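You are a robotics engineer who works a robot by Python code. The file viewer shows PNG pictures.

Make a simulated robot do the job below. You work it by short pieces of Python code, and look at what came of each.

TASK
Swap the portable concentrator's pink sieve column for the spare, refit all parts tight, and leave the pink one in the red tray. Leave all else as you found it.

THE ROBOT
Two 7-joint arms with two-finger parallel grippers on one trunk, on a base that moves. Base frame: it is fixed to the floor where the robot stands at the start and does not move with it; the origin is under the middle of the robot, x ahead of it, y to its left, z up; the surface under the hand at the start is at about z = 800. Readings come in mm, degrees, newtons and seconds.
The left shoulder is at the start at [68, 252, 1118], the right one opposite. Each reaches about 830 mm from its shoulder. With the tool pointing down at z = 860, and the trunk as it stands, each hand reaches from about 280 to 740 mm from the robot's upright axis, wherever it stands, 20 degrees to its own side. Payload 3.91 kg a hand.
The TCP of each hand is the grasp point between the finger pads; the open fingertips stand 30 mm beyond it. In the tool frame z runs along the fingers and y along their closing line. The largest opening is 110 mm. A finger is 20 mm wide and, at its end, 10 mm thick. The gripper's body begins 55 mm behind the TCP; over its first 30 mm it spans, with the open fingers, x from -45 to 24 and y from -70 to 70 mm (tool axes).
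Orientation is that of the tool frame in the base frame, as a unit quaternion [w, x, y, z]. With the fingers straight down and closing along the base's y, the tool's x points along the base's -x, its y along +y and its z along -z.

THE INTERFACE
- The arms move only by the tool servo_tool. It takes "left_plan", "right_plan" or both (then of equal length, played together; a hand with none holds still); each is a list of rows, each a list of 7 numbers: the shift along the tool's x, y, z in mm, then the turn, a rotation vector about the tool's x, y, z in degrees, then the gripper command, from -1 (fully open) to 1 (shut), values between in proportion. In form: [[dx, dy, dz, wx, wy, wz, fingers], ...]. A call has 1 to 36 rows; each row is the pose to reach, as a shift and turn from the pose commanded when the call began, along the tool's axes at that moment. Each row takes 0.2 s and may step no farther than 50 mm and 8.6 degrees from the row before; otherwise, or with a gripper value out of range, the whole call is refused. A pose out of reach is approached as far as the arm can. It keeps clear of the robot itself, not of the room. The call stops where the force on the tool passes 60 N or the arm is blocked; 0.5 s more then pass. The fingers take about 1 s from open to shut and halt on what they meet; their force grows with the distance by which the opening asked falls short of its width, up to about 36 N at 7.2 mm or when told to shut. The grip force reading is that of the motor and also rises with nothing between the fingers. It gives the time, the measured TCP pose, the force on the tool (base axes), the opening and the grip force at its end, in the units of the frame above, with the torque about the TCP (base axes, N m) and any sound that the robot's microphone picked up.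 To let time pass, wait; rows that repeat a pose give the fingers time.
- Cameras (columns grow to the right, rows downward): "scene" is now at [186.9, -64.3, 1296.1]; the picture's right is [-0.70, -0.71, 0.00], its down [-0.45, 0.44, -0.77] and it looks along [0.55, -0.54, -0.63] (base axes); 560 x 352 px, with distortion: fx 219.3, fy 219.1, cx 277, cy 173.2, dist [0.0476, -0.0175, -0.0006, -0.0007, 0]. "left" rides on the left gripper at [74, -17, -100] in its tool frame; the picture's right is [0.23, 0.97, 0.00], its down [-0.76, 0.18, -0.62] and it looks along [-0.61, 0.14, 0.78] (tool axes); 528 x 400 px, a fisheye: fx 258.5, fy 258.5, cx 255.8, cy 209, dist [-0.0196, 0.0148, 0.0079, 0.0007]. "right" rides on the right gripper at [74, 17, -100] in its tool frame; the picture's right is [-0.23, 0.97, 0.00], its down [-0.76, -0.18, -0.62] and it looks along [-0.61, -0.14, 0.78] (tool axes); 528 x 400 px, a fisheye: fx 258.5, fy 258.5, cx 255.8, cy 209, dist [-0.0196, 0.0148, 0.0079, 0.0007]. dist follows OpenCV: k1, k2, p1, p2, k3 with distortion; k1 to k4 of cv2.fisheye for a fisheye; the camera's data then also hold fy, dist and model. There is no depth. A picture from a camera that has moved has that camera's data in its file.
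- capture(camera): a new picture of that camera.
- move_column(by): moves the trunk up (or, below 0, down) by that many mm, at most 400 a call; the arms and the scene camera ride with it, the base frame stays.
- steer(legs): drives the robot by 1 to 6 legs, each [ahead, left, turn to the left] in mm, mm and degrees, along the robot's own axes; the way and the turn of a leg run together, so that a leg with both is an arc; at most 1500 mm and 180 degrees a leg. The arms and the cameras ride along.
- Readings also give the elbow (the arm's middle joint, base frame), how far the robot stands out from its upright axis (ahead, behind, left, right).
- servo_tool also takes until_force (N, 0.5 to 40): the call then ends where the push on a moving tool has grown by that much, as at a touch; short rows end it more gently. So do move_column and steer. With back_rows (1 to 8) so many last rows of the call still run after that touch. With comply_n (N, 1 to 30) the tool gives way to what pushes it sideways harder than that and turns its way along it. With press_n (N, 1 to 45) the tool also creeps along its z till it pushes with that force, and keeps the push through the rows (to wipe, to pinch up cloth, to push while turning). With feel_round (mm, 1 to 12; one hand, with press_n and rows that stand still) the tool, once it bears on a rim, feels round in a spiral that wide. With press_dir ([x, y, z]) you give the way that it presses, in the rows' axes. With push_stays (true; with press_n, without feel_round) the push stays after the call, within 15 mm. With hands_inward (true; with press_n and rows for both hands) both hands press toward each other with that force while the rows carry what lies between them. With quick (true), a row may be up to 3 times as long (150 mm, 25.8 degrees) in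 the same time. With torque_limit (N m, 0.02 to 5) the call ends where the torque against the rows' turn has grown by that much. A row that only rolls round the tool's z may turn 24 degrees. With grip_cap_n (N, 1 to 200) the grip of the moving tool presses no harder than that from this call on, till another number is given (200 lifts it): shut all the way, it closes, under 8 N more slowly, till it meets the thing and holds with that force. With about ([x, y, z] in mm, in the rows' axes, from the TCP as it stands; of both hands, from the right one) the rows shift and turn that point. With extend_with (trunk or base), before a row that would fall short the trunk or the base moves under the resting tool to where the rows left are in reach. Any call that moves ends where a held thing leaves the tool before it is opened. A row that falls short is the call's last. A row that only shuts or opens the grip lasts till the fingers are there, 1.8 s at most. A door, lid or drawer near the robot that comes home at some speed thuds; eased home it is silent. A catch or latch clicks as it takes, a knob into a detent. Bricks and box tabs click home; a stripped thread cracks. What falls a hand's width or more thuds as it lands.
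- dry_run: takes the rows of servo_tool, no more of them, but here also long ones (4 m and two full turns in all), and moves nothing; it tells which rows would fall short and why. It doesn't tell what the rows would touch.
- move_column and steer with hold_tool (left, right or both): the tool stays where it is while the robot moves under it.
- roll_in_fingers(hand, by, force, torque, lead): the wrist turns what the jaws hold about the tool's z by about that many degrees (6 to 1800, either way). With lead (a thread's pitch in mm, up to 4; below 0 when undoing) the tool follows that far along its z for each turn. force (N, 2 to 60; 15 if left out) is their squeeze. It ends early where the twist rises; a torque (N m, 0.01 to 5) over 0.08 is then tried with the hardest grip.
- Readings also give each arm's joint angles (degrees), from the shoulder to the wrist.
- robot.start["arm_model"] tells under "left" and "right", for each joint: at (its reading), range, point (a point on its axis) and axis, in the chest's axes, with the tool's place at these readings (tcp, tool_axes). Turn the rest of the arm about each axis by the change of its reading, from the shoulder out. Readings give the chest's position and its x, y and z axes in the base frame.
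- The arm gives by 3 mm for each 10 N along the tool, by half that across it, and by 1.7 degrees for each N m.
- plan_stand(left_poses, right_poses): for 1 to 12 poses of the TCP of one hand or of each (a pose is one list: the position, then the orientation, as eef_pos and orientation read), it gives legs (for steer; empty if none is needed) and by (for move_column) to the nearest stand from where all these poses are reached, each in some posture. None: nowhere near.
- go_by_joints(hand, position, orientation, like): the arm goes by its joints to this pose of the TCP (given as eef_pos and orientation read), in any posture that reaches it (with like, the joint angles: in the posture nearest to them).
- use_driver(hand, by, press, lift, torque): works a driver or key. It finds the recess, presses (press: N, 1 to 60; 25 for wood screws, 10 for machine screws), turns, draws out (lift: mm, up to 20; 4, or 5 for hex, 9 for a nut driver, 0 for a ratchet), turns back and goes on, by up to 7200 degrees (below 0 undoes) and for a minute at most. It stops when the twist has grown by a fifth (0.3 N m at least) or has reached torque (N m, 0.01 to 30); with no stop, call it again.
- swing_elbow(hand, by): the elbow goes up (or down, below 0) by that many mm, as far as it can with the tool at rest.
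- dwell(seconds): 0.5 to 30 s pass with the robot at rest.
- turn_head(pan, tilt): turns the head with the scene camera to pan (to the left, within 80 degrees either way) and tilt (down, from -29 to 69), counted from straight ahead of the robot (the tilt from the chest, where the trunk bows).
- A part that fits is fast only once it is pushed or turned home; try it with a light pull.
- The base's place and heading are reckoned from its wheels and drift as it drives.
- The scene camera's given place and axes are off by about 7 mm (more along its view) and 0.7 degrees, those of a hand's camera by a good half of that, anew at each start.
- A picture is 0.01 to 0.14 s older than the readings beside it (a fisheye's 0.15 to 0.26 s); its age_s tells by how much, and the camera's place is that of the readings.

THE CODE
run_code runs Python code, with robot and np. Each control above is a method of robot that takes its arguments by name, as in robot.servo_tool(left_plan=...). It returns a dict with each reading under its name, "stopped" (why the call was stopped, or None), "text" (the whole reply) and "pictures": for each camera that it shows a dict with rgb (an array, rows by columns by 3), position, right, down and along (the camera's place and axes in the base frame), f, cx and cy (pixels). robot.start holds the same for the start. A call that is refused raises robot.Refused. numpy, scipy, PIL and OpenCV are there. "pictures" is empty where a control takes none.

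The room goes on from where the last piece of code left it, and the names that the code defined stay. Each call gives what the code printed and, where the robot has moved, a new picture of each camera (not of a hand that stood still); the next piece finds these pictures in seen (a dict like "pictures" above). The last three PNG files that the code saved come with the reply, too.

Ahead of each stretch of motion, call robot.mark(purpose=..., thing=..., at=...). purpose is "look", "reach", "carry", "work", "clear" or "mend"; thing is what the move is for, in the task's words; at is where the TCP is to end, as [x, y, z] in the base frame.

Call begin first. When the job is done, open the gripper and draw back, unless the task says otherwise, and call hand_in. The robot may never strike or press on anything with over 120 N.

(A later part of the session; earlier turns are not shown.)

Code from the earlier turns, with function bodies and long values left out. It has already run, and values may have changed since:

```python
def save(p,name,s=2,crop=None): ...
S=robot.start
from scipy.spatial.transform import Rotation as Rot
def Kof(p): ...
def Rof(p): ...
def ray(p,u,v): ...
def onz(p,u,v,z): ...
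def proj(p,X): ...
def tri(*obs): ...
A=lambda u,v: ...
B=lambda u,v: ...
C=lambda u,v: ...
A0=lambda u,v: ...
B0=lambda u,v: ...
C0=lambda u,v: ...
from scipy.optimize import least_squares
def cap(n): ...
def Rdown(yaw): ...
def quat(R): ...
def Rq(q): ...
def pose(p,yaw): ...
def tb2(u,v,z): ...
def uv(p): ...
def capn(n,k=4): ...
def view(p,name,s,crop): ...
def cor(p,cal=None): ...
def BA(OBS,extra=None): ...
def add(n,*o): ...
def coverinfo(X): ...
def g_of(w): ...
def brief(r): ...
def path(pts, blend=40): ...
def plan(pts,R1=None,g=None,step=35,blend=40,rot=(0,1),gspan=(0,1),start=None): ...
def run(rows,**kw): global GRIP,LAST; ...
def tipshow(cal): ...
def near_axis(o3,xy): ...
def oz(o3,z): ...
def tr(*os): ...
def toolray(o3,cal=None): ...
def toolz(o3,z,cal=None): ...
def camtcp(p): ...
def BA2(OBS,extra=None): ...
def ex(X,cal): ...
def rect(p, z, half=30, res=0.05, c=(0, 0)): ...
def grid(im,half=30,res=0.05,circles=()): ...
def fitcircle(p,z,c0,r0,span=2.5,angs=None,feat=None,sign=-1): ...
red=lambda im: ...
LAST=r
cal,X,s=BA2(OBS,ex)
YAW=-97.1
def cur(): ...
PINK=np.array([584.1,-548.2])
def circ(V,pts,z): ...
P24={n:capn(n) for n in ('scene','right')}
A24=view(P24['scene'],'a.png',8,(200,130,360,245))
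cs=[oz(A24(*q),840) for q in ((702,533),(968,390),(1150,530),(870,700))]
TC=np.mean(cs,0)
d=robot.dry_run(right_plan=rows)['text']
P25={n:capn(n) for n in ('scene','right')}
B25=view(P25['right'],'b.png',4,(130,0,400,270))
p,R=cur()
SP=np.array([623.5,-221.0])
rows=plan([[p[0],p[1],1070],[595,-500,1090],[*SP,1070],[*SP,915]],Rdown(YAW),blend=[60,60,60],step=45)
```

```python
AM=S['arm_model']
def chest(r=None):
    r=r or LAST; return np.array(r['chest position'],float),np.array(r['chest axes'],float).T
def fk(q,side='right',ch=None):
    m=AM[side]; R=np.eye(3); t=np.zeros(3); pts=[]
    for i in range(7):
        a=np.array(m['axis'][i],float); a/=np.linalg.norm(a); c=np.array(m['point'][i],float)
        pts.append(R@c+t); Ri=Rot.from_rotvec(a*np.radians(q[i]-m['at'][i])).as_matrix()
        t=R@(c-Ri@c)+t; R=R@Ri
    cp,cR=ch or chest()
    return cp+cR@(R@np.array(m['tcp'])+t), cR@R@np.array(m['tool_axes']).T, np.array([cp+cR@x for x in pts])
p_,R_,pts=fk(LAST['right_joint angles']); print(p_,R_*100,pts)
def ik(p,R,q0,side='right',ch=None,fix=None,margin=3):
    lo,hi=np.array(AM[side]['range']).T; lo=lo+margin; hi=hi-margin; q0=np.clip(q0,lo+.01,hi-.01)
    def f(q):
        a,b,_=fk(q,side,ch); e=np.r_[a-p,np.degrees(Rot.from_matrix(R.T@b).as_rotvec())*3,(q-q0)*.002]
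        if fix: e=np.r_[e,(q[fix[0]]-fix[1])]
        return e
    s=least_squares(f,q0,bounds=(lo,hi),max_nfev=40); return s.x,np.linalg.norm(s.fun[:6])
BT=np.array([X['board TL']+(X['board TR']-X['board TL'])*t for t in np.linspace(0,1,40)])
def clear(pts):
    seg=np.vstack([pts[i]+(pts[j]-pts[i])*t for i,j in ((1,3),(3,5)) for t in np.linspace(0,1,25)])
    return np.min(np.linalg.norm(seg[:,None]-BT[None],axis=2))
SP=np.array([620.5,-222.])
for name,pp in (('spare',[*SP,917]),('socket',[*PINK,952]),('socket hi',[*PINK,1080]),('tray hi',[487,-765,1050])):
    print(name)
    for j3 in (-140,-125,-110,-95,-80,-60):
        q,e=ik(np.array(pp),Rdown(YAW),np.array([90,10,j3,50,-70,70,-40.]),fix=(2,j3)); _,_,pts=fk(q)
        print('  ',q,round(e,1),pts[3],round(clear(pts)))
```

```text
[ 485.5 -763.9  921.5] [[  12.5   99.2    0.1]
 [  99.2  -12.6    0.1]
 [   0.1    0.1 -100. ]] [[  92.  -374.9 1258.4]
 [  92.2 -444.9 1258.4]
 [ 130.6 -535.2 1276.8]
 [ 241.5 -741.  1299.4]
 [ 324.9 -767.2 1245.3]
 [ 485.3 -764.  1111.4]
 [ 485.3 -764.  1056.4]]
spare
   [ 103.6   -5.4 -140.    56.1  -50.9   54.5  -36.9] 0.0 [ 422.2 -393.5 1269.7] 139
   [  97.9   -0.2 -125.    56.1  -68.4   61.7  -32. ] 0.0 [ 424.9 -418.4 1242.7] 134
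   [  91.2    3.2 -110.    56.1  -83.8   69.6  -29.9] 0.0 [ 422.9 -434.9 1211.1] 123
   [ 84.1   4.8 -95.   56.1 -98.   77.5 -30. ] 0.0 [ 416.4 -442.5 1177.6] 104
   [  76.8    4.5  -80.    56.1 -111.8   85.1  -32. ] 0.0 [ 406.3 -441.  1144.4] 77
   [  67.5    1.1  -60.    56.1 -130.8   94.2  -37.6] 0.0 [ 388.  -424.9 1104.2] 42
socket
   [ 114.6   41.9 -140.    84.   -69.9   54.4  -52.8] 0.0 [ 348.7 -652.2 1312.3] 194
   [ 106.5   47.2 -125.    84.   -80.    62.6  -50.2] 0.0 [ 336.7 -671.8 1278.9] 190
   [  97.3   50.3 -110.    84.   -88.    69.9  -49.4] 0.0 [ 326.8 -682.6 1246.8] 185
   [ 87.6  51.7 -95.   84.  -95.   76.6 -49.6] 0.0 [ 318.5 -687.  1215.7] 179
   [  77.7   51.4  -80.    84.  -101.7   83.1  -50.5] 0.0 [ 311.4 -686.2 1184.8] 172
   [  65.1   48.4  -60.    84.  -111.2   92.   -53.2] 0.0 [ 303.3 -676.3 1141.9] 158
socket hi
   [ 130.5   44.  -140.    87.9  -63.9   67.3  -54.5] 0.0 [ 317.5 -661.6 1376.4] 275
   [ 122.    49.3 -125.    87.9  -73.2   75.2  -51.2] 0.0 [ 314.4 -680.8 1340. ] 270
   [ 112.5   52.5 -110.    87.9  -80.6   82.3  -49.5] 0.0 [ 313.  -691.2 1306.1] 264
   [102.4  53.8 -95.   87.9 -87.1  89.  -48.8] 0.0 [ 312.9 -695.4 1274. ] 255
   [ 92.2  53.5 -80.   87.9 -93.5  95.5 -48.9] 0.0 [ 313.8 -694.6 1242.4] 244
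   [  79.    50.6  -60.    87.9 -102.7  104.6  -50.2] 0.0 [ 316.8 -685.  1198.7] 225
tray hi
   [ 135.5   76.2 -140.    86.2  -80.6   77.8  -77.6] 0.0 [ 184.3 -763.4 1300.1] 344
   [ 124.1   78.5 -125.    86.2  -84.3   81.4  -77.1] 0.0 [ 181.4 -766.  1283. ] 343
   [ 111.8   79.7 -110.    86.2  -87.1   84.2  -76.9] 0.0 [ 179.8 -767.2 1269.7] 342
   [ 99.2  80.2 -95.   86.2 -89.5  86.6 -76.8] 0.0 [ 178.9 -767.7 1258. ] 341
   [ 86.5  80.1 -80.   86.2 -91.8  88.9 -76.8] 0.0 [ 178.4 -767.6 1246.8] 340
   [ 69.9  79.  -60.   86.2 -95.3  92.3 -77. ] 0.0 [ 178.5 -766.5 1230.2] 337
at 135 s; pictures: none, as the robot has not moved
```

```python
robot.mark(purpose="clear",thing="pink sieve column",at=[487,-765,1040])
r=run([[0,0,0,0,0,0,g_of(60)]])
p,R=cur()
r=run(plan([[p[0],p[1],1040]],step=34))
q0=np.array(LAST['right_joint angles'])
for pp,j3 in (([*SP,1010],-125),([590,-480,1090],-125),([540,-640,1085],-120)):
    q1,e=ik(np.array(pp,float),Rdown(YAW),np.array([100,10,j3,60,-70,70,-40.]),fix=(2,j3)); print(pp,q1,e)
    for t in np.linspace(0,1,9):
        a,b,pts=fk(q0+(q1-q0)*t); print('   ',uv(a),np.degrees(np.arccos(-b[2,2])).round(1),pts[3],round(clear(pts)))
```

```text
t 135.1 pos [486.4, -764.7, 920.7] yaw -97.29 tilt [0.16, -0.01] F [0.2, 0.0, -0.2] T [-0.01, 0.01, 0.02] w 60.1 ff 0.0
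   q [-56.6, 115.1, 22.6, 80.6, -67.5, 50.1, -81.7] elbow [240.8, -741.1, 1299.8] chest [71.7, -192.9, 1261.0] stopped None
   >> right_mean force: [-0.14, -0.29, 0.15]
   >> right joints allow a turn about the tool's z of: [300.0, -90.0]
t 136.7 pos [484.6, -763.7, 1040.5] yaw -97.29 tilt [0.16, -0.01] F [0.7, -0.2, -0.4] T [0.03, -0.01, 0.02] w 60.1 ff 0.1
   q [-31.5, 110.6, 17.1, 87.1, -71.6, 67.8, -79.1] elbow [198.4, -749.7, 1338.9] chest [71.7, -193.0, 1261.0] stopped None
   >> right joints allow a turn about the tool's z of: [280.0, -90.0]
[np.float64(620.5), np.float64(-222.0), 1010] [ 109.6    1.9 -125.    63.3  -61.6   66.2  -31.2] 2.1550523526331555e-05
code42:10: RuntimeWarning: invalid value encountered in arccos
  a,b,pts=fk(q0+(q1-q0)*t); print('   ',uv(a),np.degrees(np.arccos(-b[2,2])).round(1),pts[3],round(clear(pts)))
    [ 610.7 -666.6 1041.1] nan [ 194.3 -753.1 1337.6] 340
    [ 561.4 -717.8  990.6] 9.6 [ 135.7 -775.2 1284.9] 371
    [ 536.6 -684.8  912. ] 22.4 [ 118.2 -774.4 1209.1] 359
    [ 545.8 -581.4  848.6] 35.2 [ 147.8 -751.1 1136.6] 299
    [ 570.8 -440.6  828.7] 44.4 [ 214.8 -707.9 1092.6] 210
    [ 589.1 -301.5  850.4] 46.5 [ 298.3 -649.1 1092.4] 117
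    [ 596.8 -194.5  892.7] 39.3 [ 373.2 -579.8 1137.8] 74
    [ 611.1 -132.2  942. ] 23.2 [ 418.2 -505.4 1217.1] 138
    [ 649.8 -109.7 1010. ] nan [ 421.9 -430.6 1310.7] 199
[590, -480, 1090] [ 122.9   41.2 -125.    88.8  -70.1   73.7  -43.9] 7.9450695038599e-05
    [ 610.7 -666.6 1041.1] nan [ 194.3 -753.1 1337.6] 340
    [ 573.1 -707.3 1025.4] 5.5 [ 144.4 -770.5 1312.6] 370
    [ 552.4 -695.7  986.5] 13.8 [ 121.5 -777.7 1267.6] 364
    [ 556.7 -639.2  949.8] 22.5 [ 131.7 -774.5 1219.8] 327
    [ 577.9 -555.9  935.1] 29.0 [ 171.3 -761.7 1187. ] 271
    [ 602.2 -469.2  947.5] 30.7 [ 228.5 -740.5 1182.7] 217
    [ 622.4 -400.6  980.3] 26.3 [ 286.6 -712.9 1212.7] 193
    [ 641.6 -365.1 1026.7] 15.6 [ 328.6 -680.6 1274.1] 214
    [ 665.  -369.1 1090. ] nan [ 340.9 -645.3 1356.5] 268
[540, -640, 1085] [ 121.9   65.  -120.    91.8  -80.1   82.1  -59.2] 0.00010651498167851761
    [ 610.7 -666.6 1041.1] nan [ 194.3 -753.1 1337.6] 340
    [ 578.9 -711.3 1044.5] 1.8 [ 150.4 -766.4 1328.6] 372
    [ 554.9 -722.5 1026.6] 5.9 [ 122.2 -774.8 1302.4] 374
    [ 547.8 -703.  1001.4] 11.0 [ 115.4 -778.1 1269.4] 368
    [ 557.8 -661.7  983.5] 15.3 [ 129.9 -776.5 1241. ] 339
    [ 578.5 -611.9  982.1] 17.2 [ 160.4 -770.6 1227.2] 304
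    [ 602.6 -567.1  999.6] 15.3 [ 197.7 -761.1 1234.4] 278
    [ 625.4 -539.1 1034.4] 9.4 [ 230.7 -749.  1264. ] 274
    [ 643.9 -535.4 1085. ] nan [ 248.8 -735.2 1312.3] 294
at 137 s; pictures: scene, right
```

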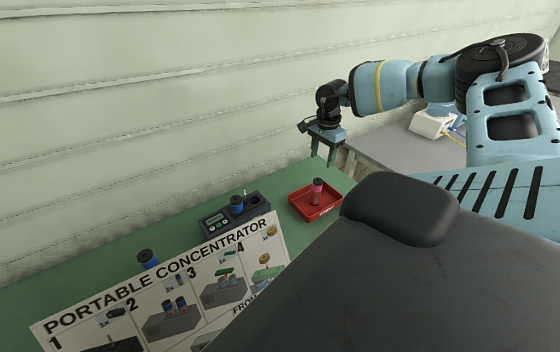

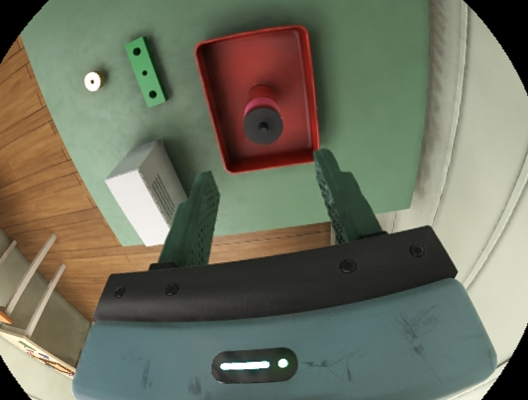

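```python
best=[]
for pp in ([500,-735,1080],[510,-710,1090],[520,-690,1100],[490,-745,1075],[530,-670,1110]):
    for j3 in (-135,-120,-105,-90):
        q1,e=ik(np.array(pp,float),Rdown(YAW),np.array([110,70,j3,80,-80,80,-70.]),fix=(2,j3))
        tr_=[fk(q0+(q1-q0)*t) for t in np.linspace(0,1,13)]; a=np.array([t[0] for t in tr_])
        print(pp,j3,q1,'len %.0f zmin %.0f tilt %.0f'%(np.linalg.norm(np.diff(a,axis=0),axis=1).sum(),a[:,2].min(),max(np.degrees(np.arccos(min(1,-t[1][2,2]))) for t in tr_)),tr_[-1][2][3])
```

```text
[500, -735, 1080] -135 [ 135.    74.  -135.    88.5  -80.    81.7  -72.9] len 331 zmin 992 tilt 13 [ 194.8 -758.8 1309.4]
[500, -735, 1080] -120 [ 123.6   76.3 -120.    88.5  -83.9   85.6  -72.3] len 302 zmin 1007 tilt 11 [ 193.2 -761.8 1290.5]
[500, -735, 1080] -105 [ 111.6   77.4 -105.    88.5  -86.9   88.7  -72.1] len 279 zmin 1018 tilt 9 [ 192.7 -763.2 1275.1]
[500, -735, 1080] -90 [ 99.3  77.7 -90.   88.5 -89.7  91.6 -72. ] len 259 zmin 1028 tilt 7 [ 192.8 -763.6 1261.1]
[510, -710, 1090] -135 [ 135.4   71.1 -135.    90.   -78.4   81.4  -69.3] len 351 zmin 989 tilt 15 [ 206.9 -752.7 1319.8]
[510, -710, 1090] -120 [ 124.4   73.7 -120.    90.   -82.7   85.9  -68.6] len 319 zmin 1004 tilt 12 [ 205.5 -756.8 1298.3]
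[510, -710, 1090] -105 [ 112.6   75.  -105.    90.   -86.1   89.5  -68.2] len 295 zmin 1017 tilt 10 [ 205.2 -758.6 1280.4]
[510, -710, 1090] -90 [100.6  75.4 -90.   90.  -89.2  92.9 -68.1] len 275 zmin 1027 tilt 8 [ 205.7 -759.2 1264.1]
[520, -690, 1100] -135 [ 135.7   68.1 -135.    90.3  -76.6   81.2  -66.9] len 372 zmin 986 tilt 17 [ 219.1 -745.6 1330.2]
[520, -690, 1100] -120 [ 125.    71.  -120.    90.3  -81.4   86.1  -66. ] len 338 zmin 1002 tilt 14 [ 217.9 -750.9 1306.2]
[520, -690, 1100] -105 [ 113.6   72.5 -105.    90.3  -85.2   90.3  -65.5] len 313 zmin 1014 tilt 12 [ 218.  -753.3 1286. ]
[520, -690, 1100] -90 [101.9  72.9 -90.   90.3 -88.7  94.  -65.3] len 293 zmin 1025 tilt 10 [ 218.9 -754.  1267.6]
[490, -745, 1075] -135 [ 135.4   76.4 -135.    89.1  -81.5   82.2  -73.9] len 315 zmin 997 tilt 12 [ 184.2 -763.2 1302.1]
[490, -745, 1075] -120 [ 123.7   78.4 -120.    89.1  -84.8   85.7  -73.5] len 288 zmin 1010 tilt 10 [ 182.7 -765.5 1285.4]
[490, -745, 1075] -105 [ 111.3   79.4 -105.    89.1  -87.5   88.4  -73.3] len 266 zmin 1021 tilt 8 [ 182.2 -766.5 1271.9]
[490, -745, 1075] -90 [ 98.6  79.7 -90.   89.1 -89.8  90.9 -73.3] len 246 zmin 1030 tilt 6 [ 182.2 -766.8 1259.8]
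[530, -670, 1110] -135 [ 136.    65.  -135.    90.4  -74.6   80.9  -64.8] len 396 zmin 984 tilt 19 [ 231.6 -737.2 1340.9]
[530, -670, 1110] -120 [ 125.6   68.1 -120.    90.3  -79.9   86.3  -63.5] len 359 zmin 999 tilt 16 [ 230.7 -743.8 1314.6]
[530, -670, 1110] -105 [ 114.5   69.8 -105.    90.3  -84.2   90.9  -62.9] len 334 zmin 1012 tilt 13 [ 231.2 -746.9 1292.2]
[530, -670, 1110] -90 [103.1  70.3 -90.   90.3 -88.1  95.1 -62.6] len 314 zmin 1022 tilt 11 [ 232.7 -747.8 1271.6]
at 137 s; pictures: none, as the robot has not moved
```

```python
robot.mark(purpose="reach",thing="spare sieve column",at=[620,-222,918])
try:
    r=robot.go_by_joints(hand='right',position=[510,-710,1090],orientation=quat(Rdown(YAW)),like=[116,74.5,-110,90,-85,88.5,-68.3]); LAST=r; brief(r)
    rows=plan([[590,-500,1090],[*SP,1075],[*SP,1000]],Rdown(YAW),g=g_of(66),blend=[80,60],step=40)
    print(len(rows),robot.dry_run(right_plan=rows)['text'])
    rows2=plan([[590,-500,1090],[*SP,1075],[*SP,915]],Rdown(YAW),g=g_of(66),blend=[80,60],step=40)
    print(len(rows2),robot.dry_run(right_plan=rows2)['text'])
except robot.Refused as e: print('refused',e)
```

```text
t 142.8 pos [510.0, -709.6, 1090.3] yaw -97.06 tilt [-0.09, -0.08] F [0.6, 0.2, 0.6] T [0.0, 0.03, -0.04] w 60.1 ff 0.0
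   q [115.6, 74.9, -108.7, 90.2, -85.4, 88.8, -68.4] elbow [206.1, -759.5, 1284.4] chest [71.7, -192.9, 1261.0] stopped None
17 every row is in reach
19 every row is in reach
at 143 s; pictures: scene, right
```

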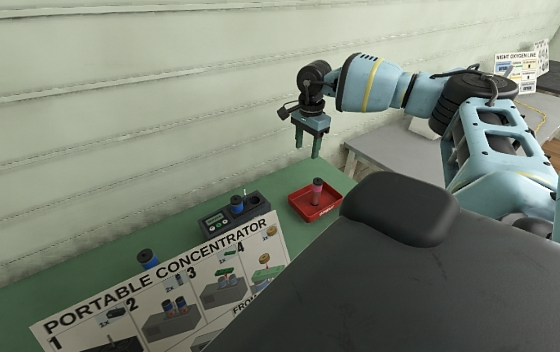

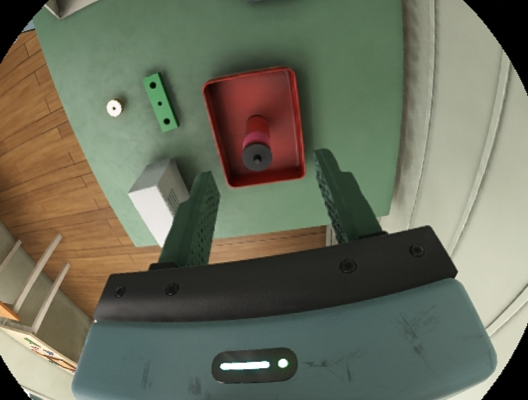

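```python
def simq(rows):
    p,R=cur(); q=np.array(LAST['right_joint angles']); out=[]
    for row in rows:
        q,e=ik(p+R@np.array(row[:3]),R@Rot.from_rotvec(np.radians(row[3:6])).as_matrix(),q); pts=fk(q)[2]; out.append((q,pts[3],clear(pts)))
    return out
rows=plan([[590,-500,1090],[*SP,1080],[*SP,1020]],Rdown(YAW),g=g_of(66),blend=[80,50],step=40)
o=simq(rows); print(o[-1],min(a[2] for a in o))
if min(a[2] for a in o)>140:
    r=run(rows); print('clear',clear(fk(LAST['right_joint angles'])[2]))
    P26={n:capn(n) for n in ('scene','right','left')}; print(cur()[0])
    B26=view(P26['right'],'b.png',7,(180,30,340,200)); save(P26['left'],'c.png',2)
```

```text
(array([  98.6,    7.2, -101.4,   63.7,  -84.1,   80.4,  -26.9]), array([ 426.2, -456.8, 1258.2]), np.float64(188.1177018032644)) 188.1177018032644
t 146.5 pos [620.6, -222.1, 1020.7] yaw -97.13 tilt [-0.1, -0.24] F [-1.8, -0.2, 1.0] T [0.04, -0.05, 0.01] w 66.4 ff 0.0
   q [100.6, 7.0, -104.4, 64.2, -81.2, 78.7, -26.8] elbow [428.5, -454.7, 1266.0] chest [72.1, -192.8, 1260.7] stopped None
   >> right joints allow a turn about the tool's z of: [200.0, -140.0]
clear 193.43767750966447
[ 620.2 -221.5 1020.9]
at 146 s; pictures: scene, right, b.png, c.png
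```

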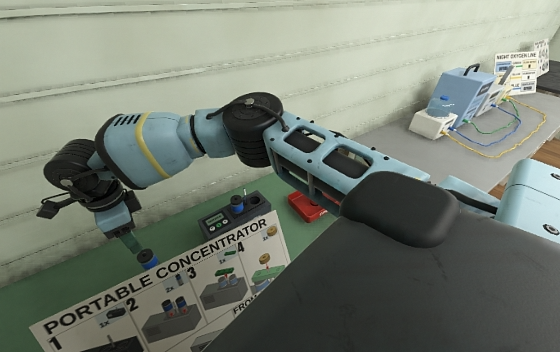

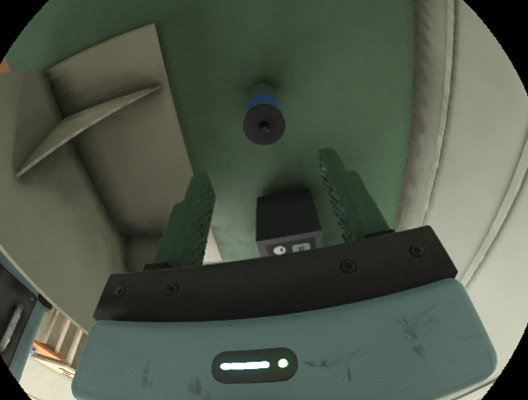

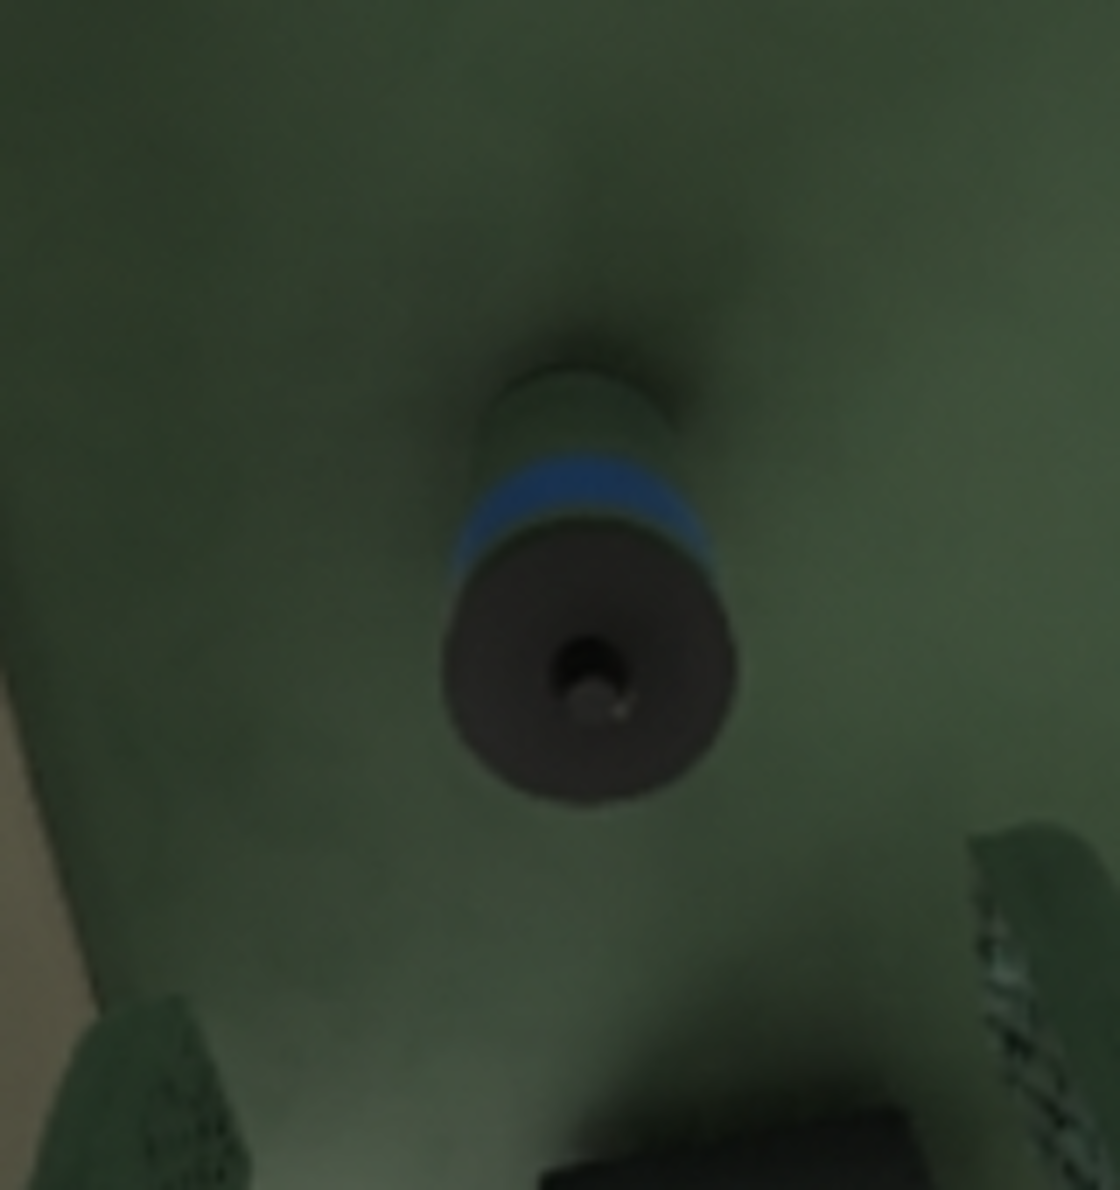

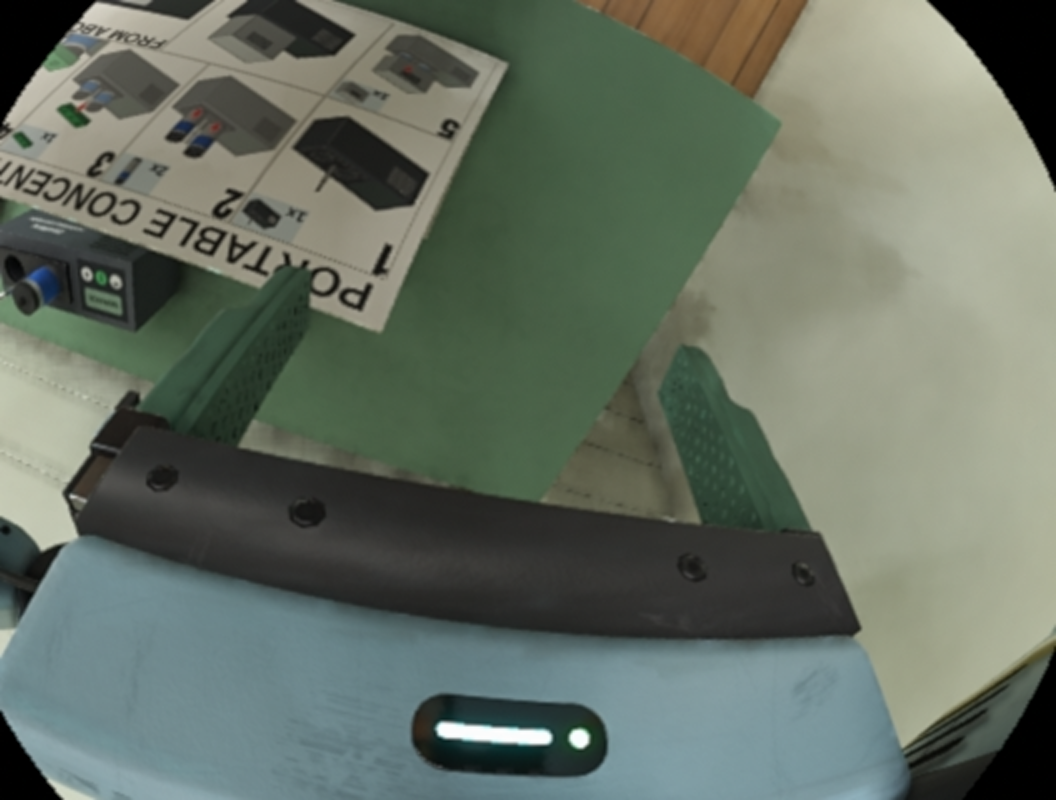

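```python
p,R=cur()
gr=lambda im:im[...,1]-im[...,0]
for z in (100,103,106): print(z,circ(B26,[(440,670),(480,765),(590,807),(700,765),(739,670),(700,570),(480,572)],z),fitcircle(P26['right'],z,(0,5),18,span=4,feat=gr,sign=1,angs=np.arange(70,291,5)))
c=circ(B26,[(440,670),(480,765),(590,807),(700,765),(739,670)],103)[0]; SPW=p+R@np.array([c[0],c[1]+.3,103]); print(SPW)
rows=plan([[SPW[0],SPW[1],980],[SPW[0],SPW[1],918]],Rdown(YAW),g=g_of(56),step=24,blend=20)
o=simq(rows); print(o[-1],min(a[2] for a in o))
if min(a[2] for a in o)>100:
    r=run(rows); print('clear',clear(fk(LAST['right_joint angles'])[2]))
    P27={n:capn(n) for n in ('scene','right')}; print(cur()[0])
    B27=view(P27['right'],'b.png',6,(160,70,380,270))
```

```text
100 ([4.93, 2.5], np.float64(35.85), 0.28) ([4.87, 2.34], np.float64(34.99), 0.14)
103 ([3.84, 2.34], np.float64(36.38), 0.28) ([3.8, 2.18], np.float64(35.5), 0.15)
106 ([2.76, 2.18], np.float64(36.91), 0.28) ([2.73, 2.02], np.float64(36.03), 0.17)
[ 623.1 -218.6  917.9]
(array([  90.5,    2.7, -108.1,   54.8,  -85.3,   70.8,  -30.3]), array([ 422.5, -431.3, 1206.6]), np.float64(121.32406491333353)) 121.32406491333353
t 148.2 pos [624.7, -219.5, 915.5] yaw -97.22 tilt [0.25, 0.07] F [0.0, 0.5, 0.3] T [0.03, -0.02, 0.02] w 57.2 ff 0.2
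   q [90.4, 3.4, -107.7, 56.1, -86.1, 70.6, -29.6] elbow [422.9, -433.1, 1207.1] chest [72.1, -193.0, 1260.7] stopped None
   >> right joints allow a turn about the tool's z of: [200.0, -140.0]
clear 120.9115313023136
[ 623.3 -219.8  916.3]
at 148 s; pictures: scene, right, b.png
```

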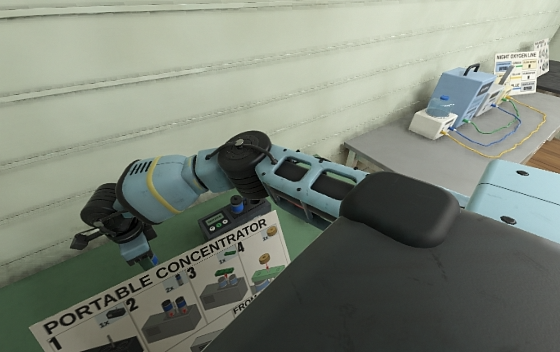

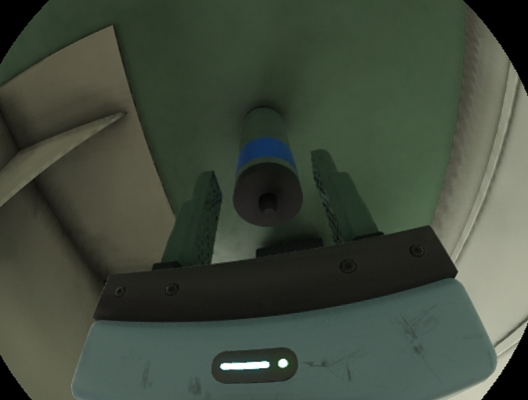

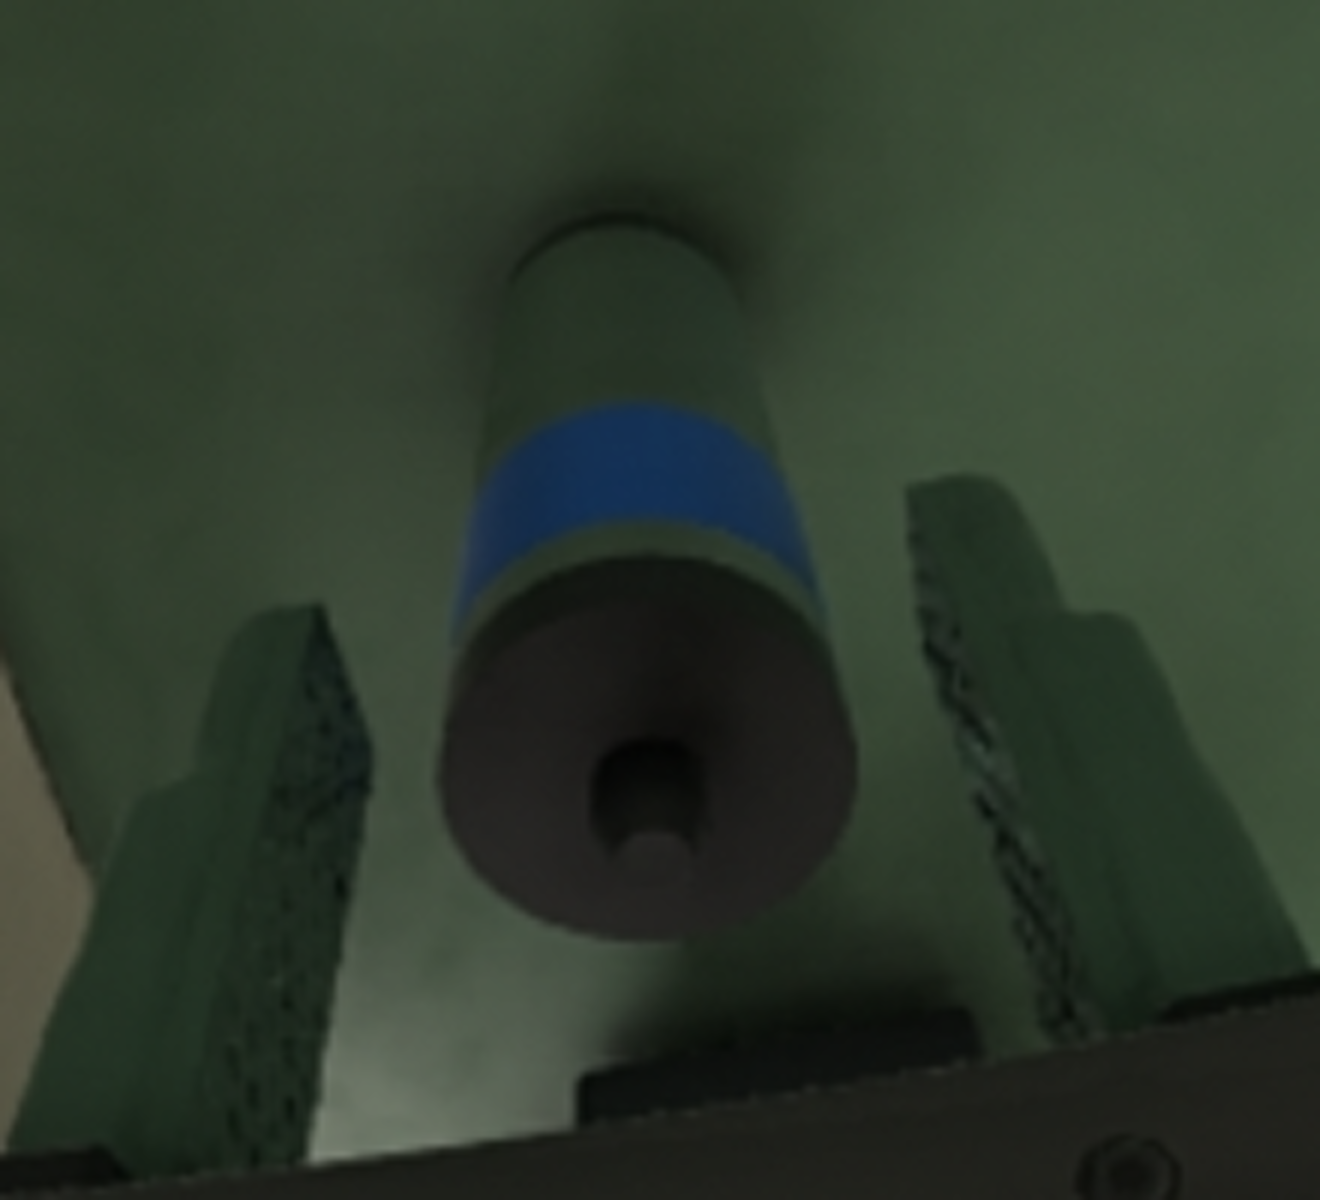

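```python
sat=lambda im:np.abs(im[...,2]-im[...,1])
bg=lambda im:im[...,2]-im[...,1]
def colfit(p,topfeat):
    for z in (-1,0,1): print('  top',z,fitcircle(p,z,(1,0),17.7,span=2.5,feat=topfeat,sign=1,angs=np.arange(100,261,4)))
    print('  band up',fitcircle(p,13,(1,0),18,span=2,feat=bg,sign=1,angs=np.arange(-50,71,4)))
    print('  band lo',fitcircle(p,43,(1,0),18,span=3,feat=bg,sign=-1,angs=np.arange(-50,71,4)))
colfit(P25['right'],lambda im:im[...,1]); colfit(P27['right'],lambda im:im[...,1])
im=np.hstack([P25['right']['rgb'][95:240,215:320],np.clip(P27['right']['rgb'][95:240,215:320]*1.6,0,255).astype(np.uint8)]); save(im,'a.png',7)
print(toolz(B25(525,431),117),toolz(B27(618,212),116))
```

```text
top -1 ([0.11, -0.16], np.float64(35.51), 0.05)
  top 0 ([-0.64, -0.29], np.float64(35.86), 0.05)
  top 1 ([-1.39, -0.43], np.float64(36.24), 0.06)
  band up ([0.25, -0.12], np.float64(35.25), 0.05)
  band lo ([-2.1, -0.65], np.float64(36.53), 0.07)
  top -1 ([2.65, 1.37], np.float64(35.0), 0.06)
  top 0 ([1.93, 1.26], np.float64(35.37), 0.06)
  top 1 ([1.19, 1.14], np.float64(35.71), 0.06)
  band up ([2.96, 1.4], np.float64(34.81), 0.05)
  band lo ([0.26, 0.89], np.float64(36.49), 0.06)
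[ 16.2   2.8 117. ] [ 18.4   4.7 116. ]
at 148 s; pictures: a.png
```

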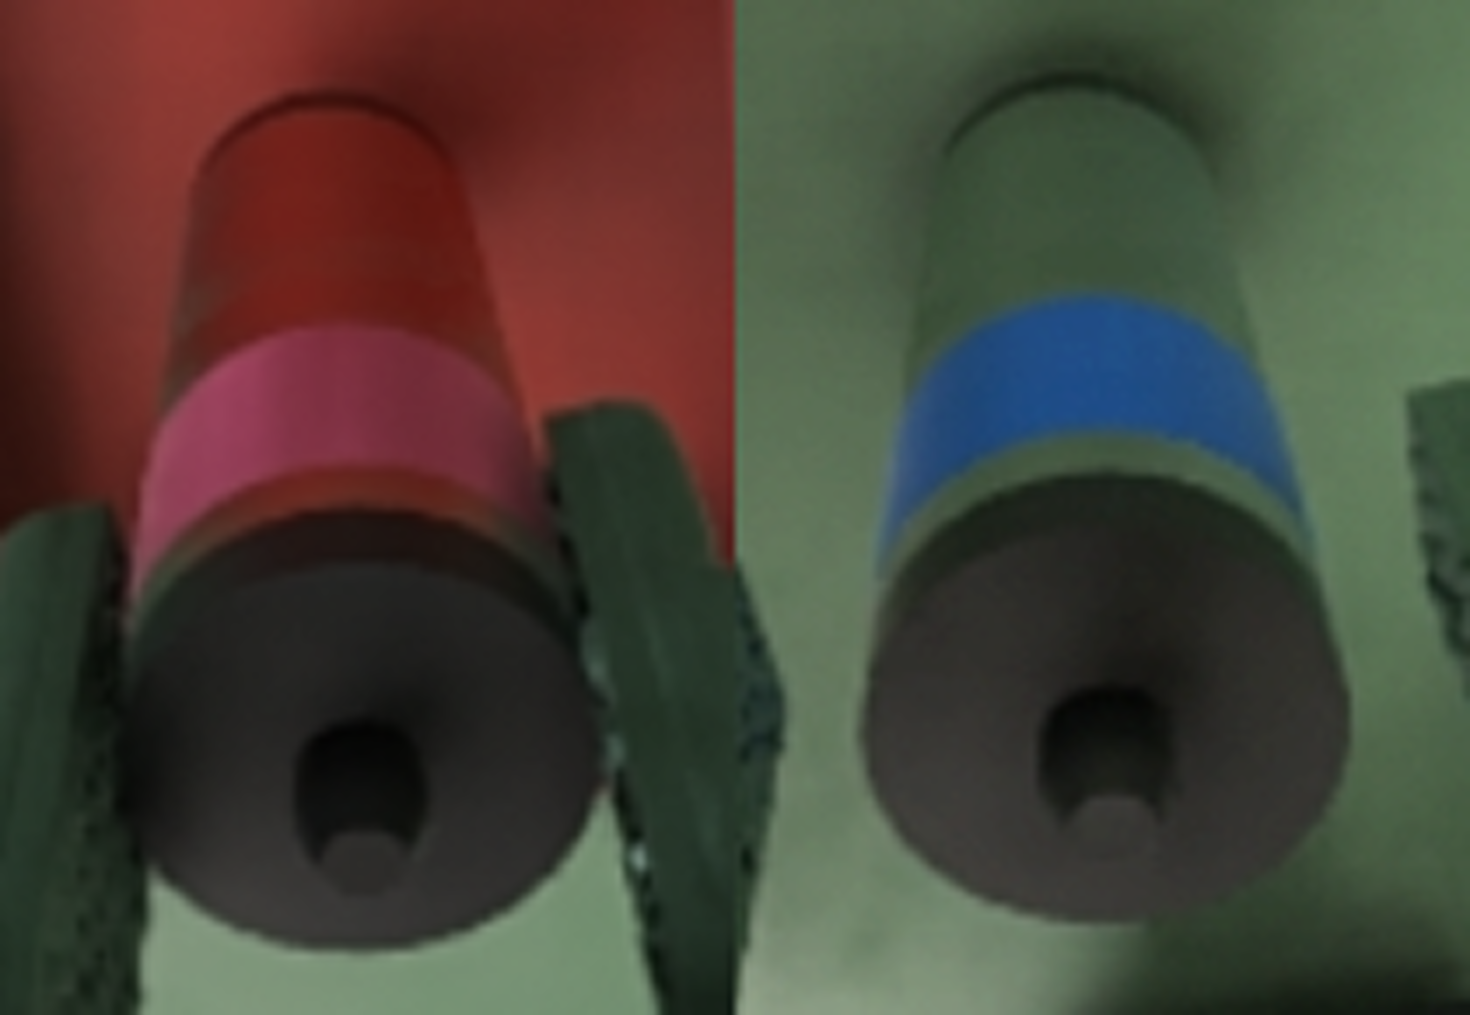

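```python
r=run([[1.9,1.5,0.4,0,0,0,g_of(48)],[1.9,1.5,0.4,0,0,0,g_of(42)],[1.9,1.5,0.4,0,0,0,1]])
P28=capn('right'); print(cur()[0]); colfit(P28,lambda im:im[...,1])
im=np.hstack([P25['right']['rgb'][95:240,215:320],np.clip(P28['rgb'][95:240,215:320]*1.6,0,255).astype(np.uint8)]); save(im,'a.png',7)
```

```text
t 149.6 pos [623.3, -217.9, 916.9] yaw -97.22 tilt [0.33, 0.14] F [-0.3, 0.2, 0.1] T [-0.04, -0.01, 0.03] w 35.3 ff 35.9
   q [90.2, 2.7, -107.6, 54.8, -85.9, 70.7, -30.1] elbow [422.1, -432.5, 1206.5] chest [72.1, -193.0, 1260.7] stopped None
   >> right_mean force: [-0.01, 0.12, 0.38]
   >> right joints allow a turn about the tool's z of: [200.0, -140.0]
[ 623.7 -218.2  917.2]
  top -1 ([-0.1, -0.11], np.float64(36.66), 0.2)
  top 0 ([-0.88, -0.24], np.float64(37.02), 0.22)
  top 1 ([-1.65, -0.41], np.float64(37.21), 0.2)
  band up ([-0.47, -0.06], np.float64(35.18), 0.04)
  band lo ([-3.2, -0.73], np.float64(36.91), 0.03)
at 150 s; pictures: scene, right, a.png
```

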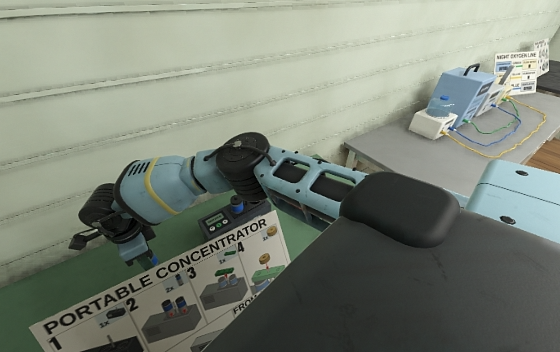

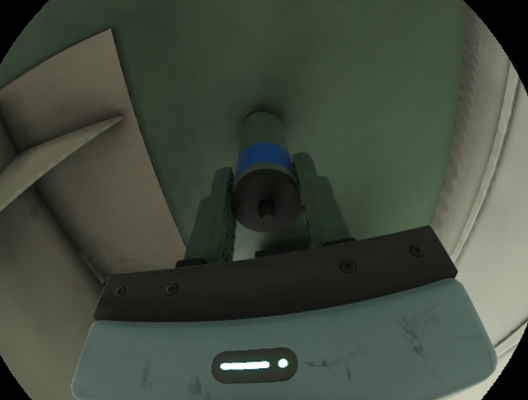

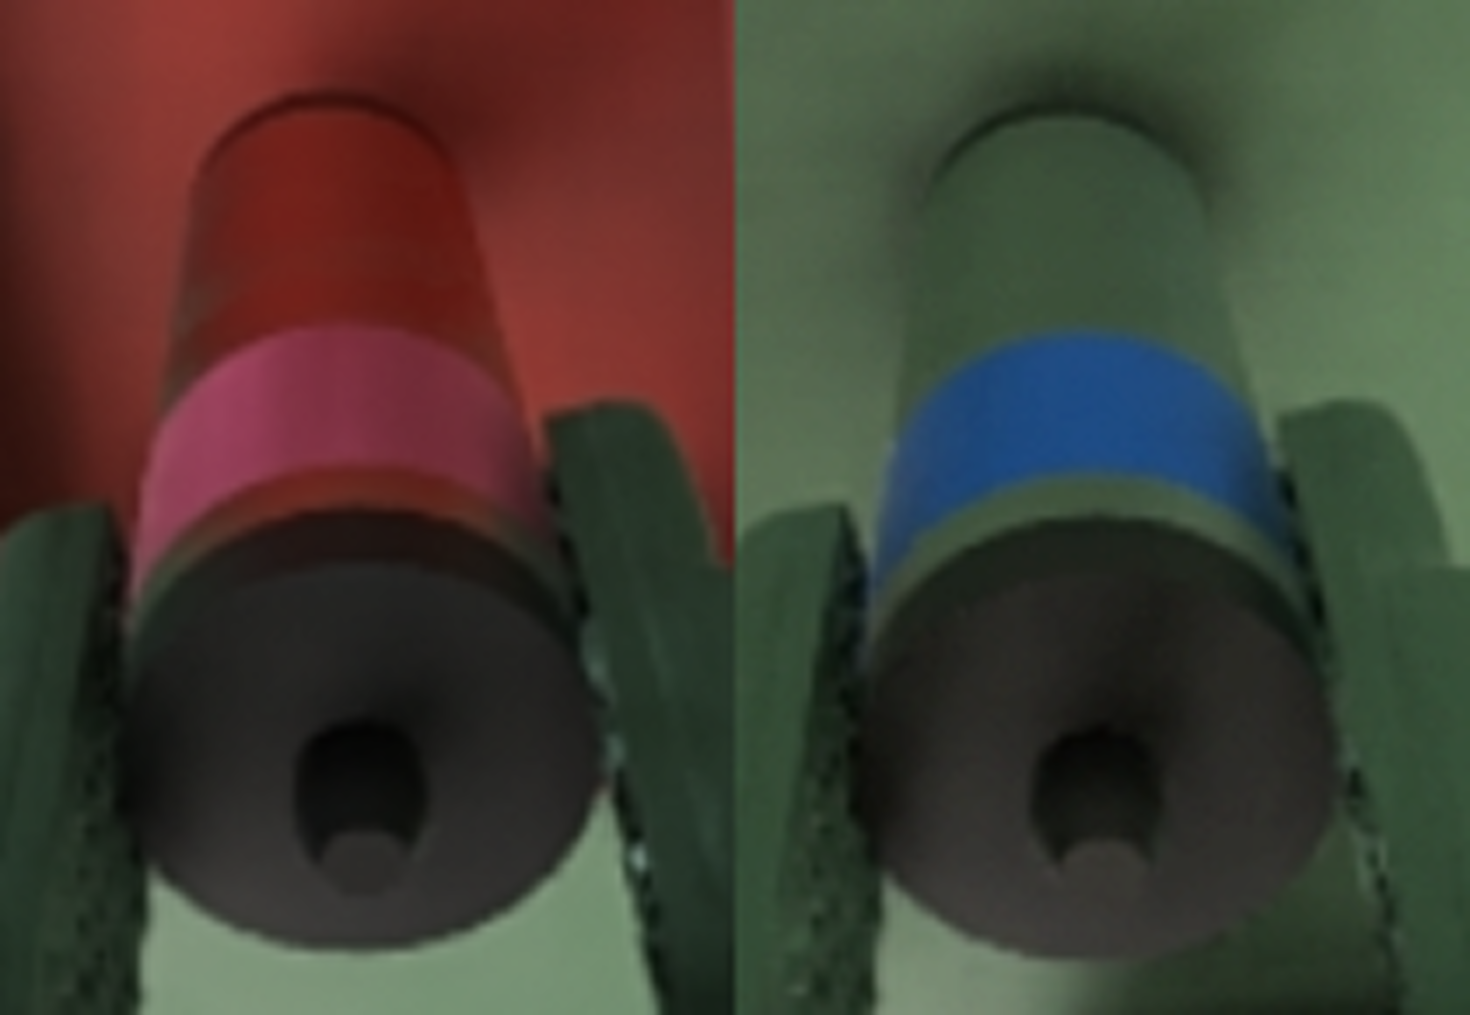

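```python
p,R=cur(); SOCK=np.array([584.0,-547.1])
robot.mark(purpose="carry",thing="spare sieve column",at=[584,-547,952])
rows=plan([[p[0],p[1],1060],[605,-380,1135],[*SOCK,1140],[*SOCK,1035.5]],Rdown(-97.2),blend=[70,60,35],step=36)
o=simq(rows); print(len(rows),o[-1],min(a[2] for a in o)); d=robot.dry_run(right_plan=rows)['text']; print(d)
if d.startswith('every row'):
    r=run(rows)
    P29={n:capn(n) for n in ('scene','right')}; print(cur()[0])
    im=np.hstack([P24['right']['rgb'][0:240,185:325],P29['right']['rgb'][0:240,185:325]]); save(np.clip(im*1.5,0,255).astype(np.uint8),'a.png',5)
```

```text
19 (array([ 104.3,   52.9, -105.2,   87.8,  -85.6,   80.2,  -48.6]), array([ 316.4, -692.4, 1275.6]), np.float64(231.35453056915398)) 125.67159419628774
every row is in reach
t 153.8 pos [588.6, -545.3, 1033.1] yaw -97.06 tilt [0.08, -0.09] F [-0.2, 0.3, -0.7] T [-0.02, -0.02, 0.0] w 35.3 ff 36.1
   q [105.4, 51.8, -108.0, 86.6, -84.3, 78.7, -49.3] elbow [320.5, -688.5, 1281.1] chest [71.5, -193.0, 1261.5] stopped None
   >> right joints allow a turn about the tool's z of: [220.0, -120.0]
[ 589.2 -545.2 1033.1]
at 154 s; pictures: scene, right, a.png
```

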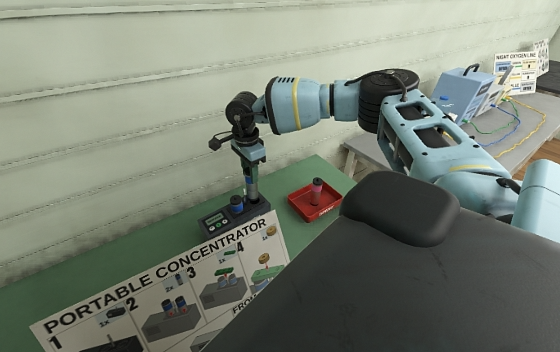

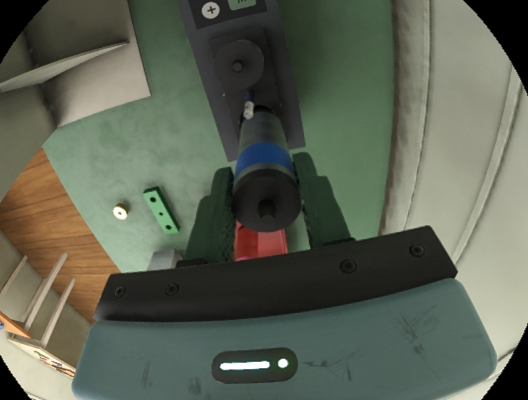

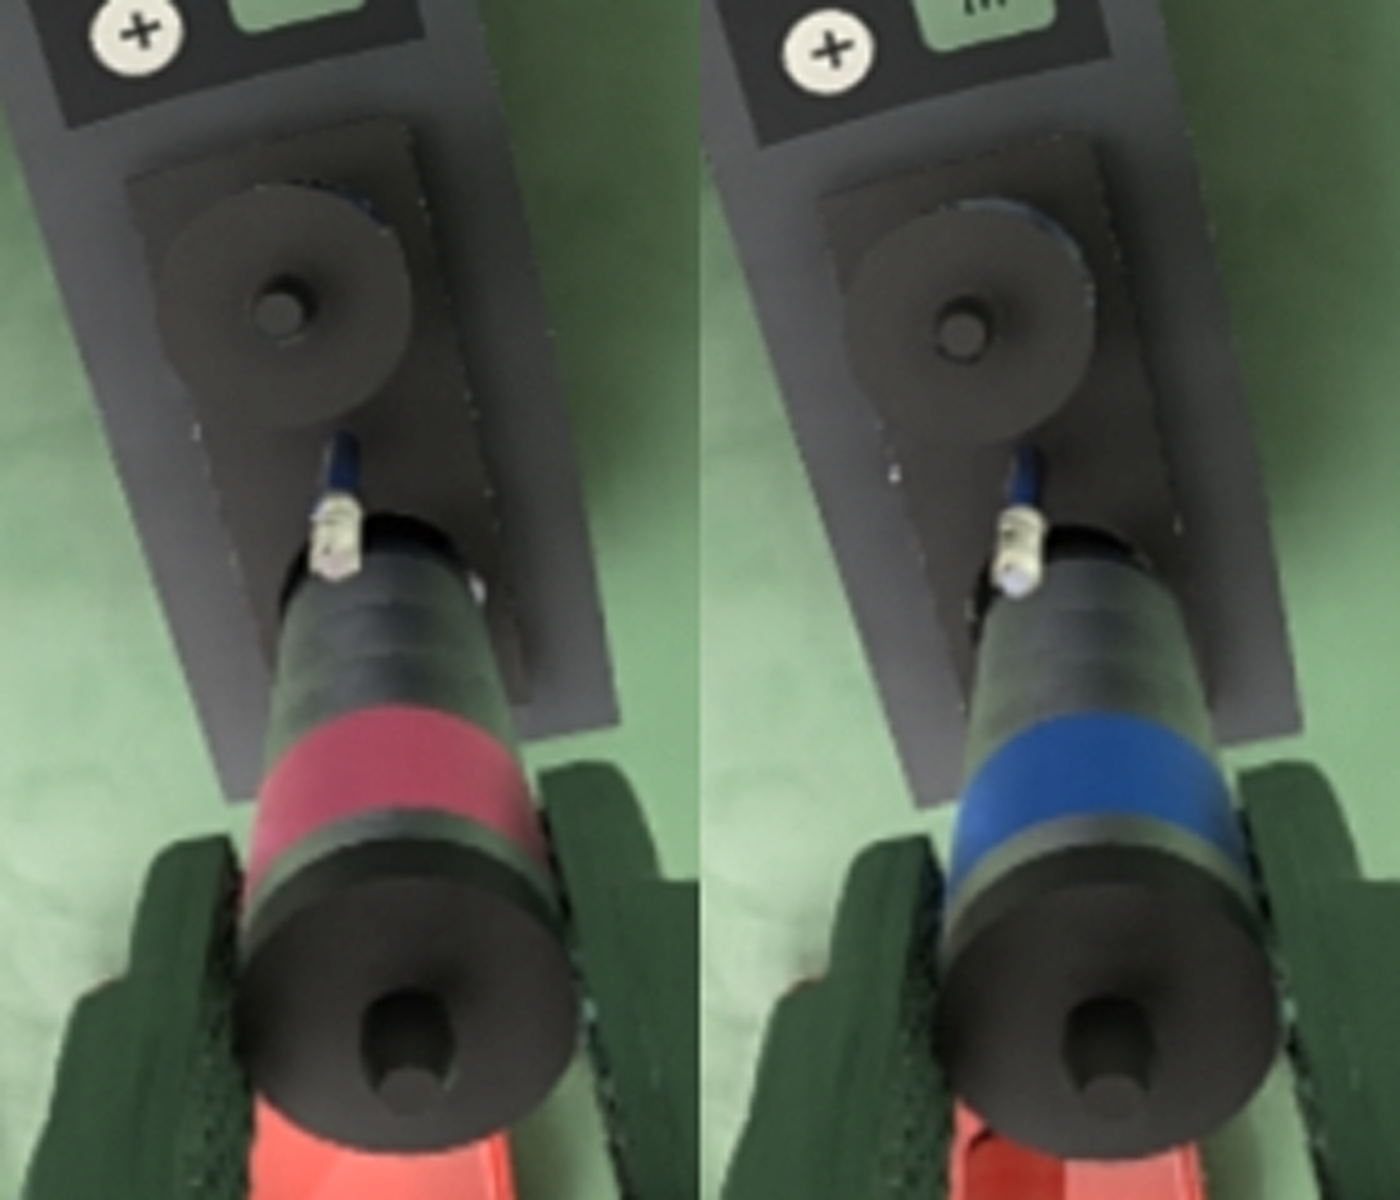

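```python
V=lambda u,v:(None,185+(u+.5)/5-.5,(v+.5)/5-.5)
for n,a,b,z in [('plus',(137,35),(129,52),899),('nipple',(280,314),(262,333),962),('stud',(336,562),(314,578),977),('BR',(622,722),(605,731),899),('FR',(226,804),(217,810),899)]:
    ta=toolz(V(*a),1035.7-z); tb_=toolz(V(*b),1033.1-z); print(n,ta,tb_,tb_-ta)
p,R=cur(); print(R.T@(np.array([*SOCK,1033.1])-p))
```

```text
plus [115.7 -17.  136.7] [112.6 -18.8 134.1] [-3.  -1.8 -2.6]
nipple [63.3 -1.  73.7] [61.5 -3.7 71.1] [-1.7 -2.7 -2.6]
stud [30.9 -0.9 58.7] [30.2 -3.9 56.1] [-0.7 -3.  -2.6]
BR [-37.5  41.5 136.7] [-37.6  37.5 134.1] [-0.1 -4.  -2.6]
FR [-38.3 -42.6 136.7] [-37.9 -44.2 134.1] [ 0.3 -1.6 -2.6]
[-2.6 -5.   0. ]
at 154 s; pictures: none, as the robot has not moved
```

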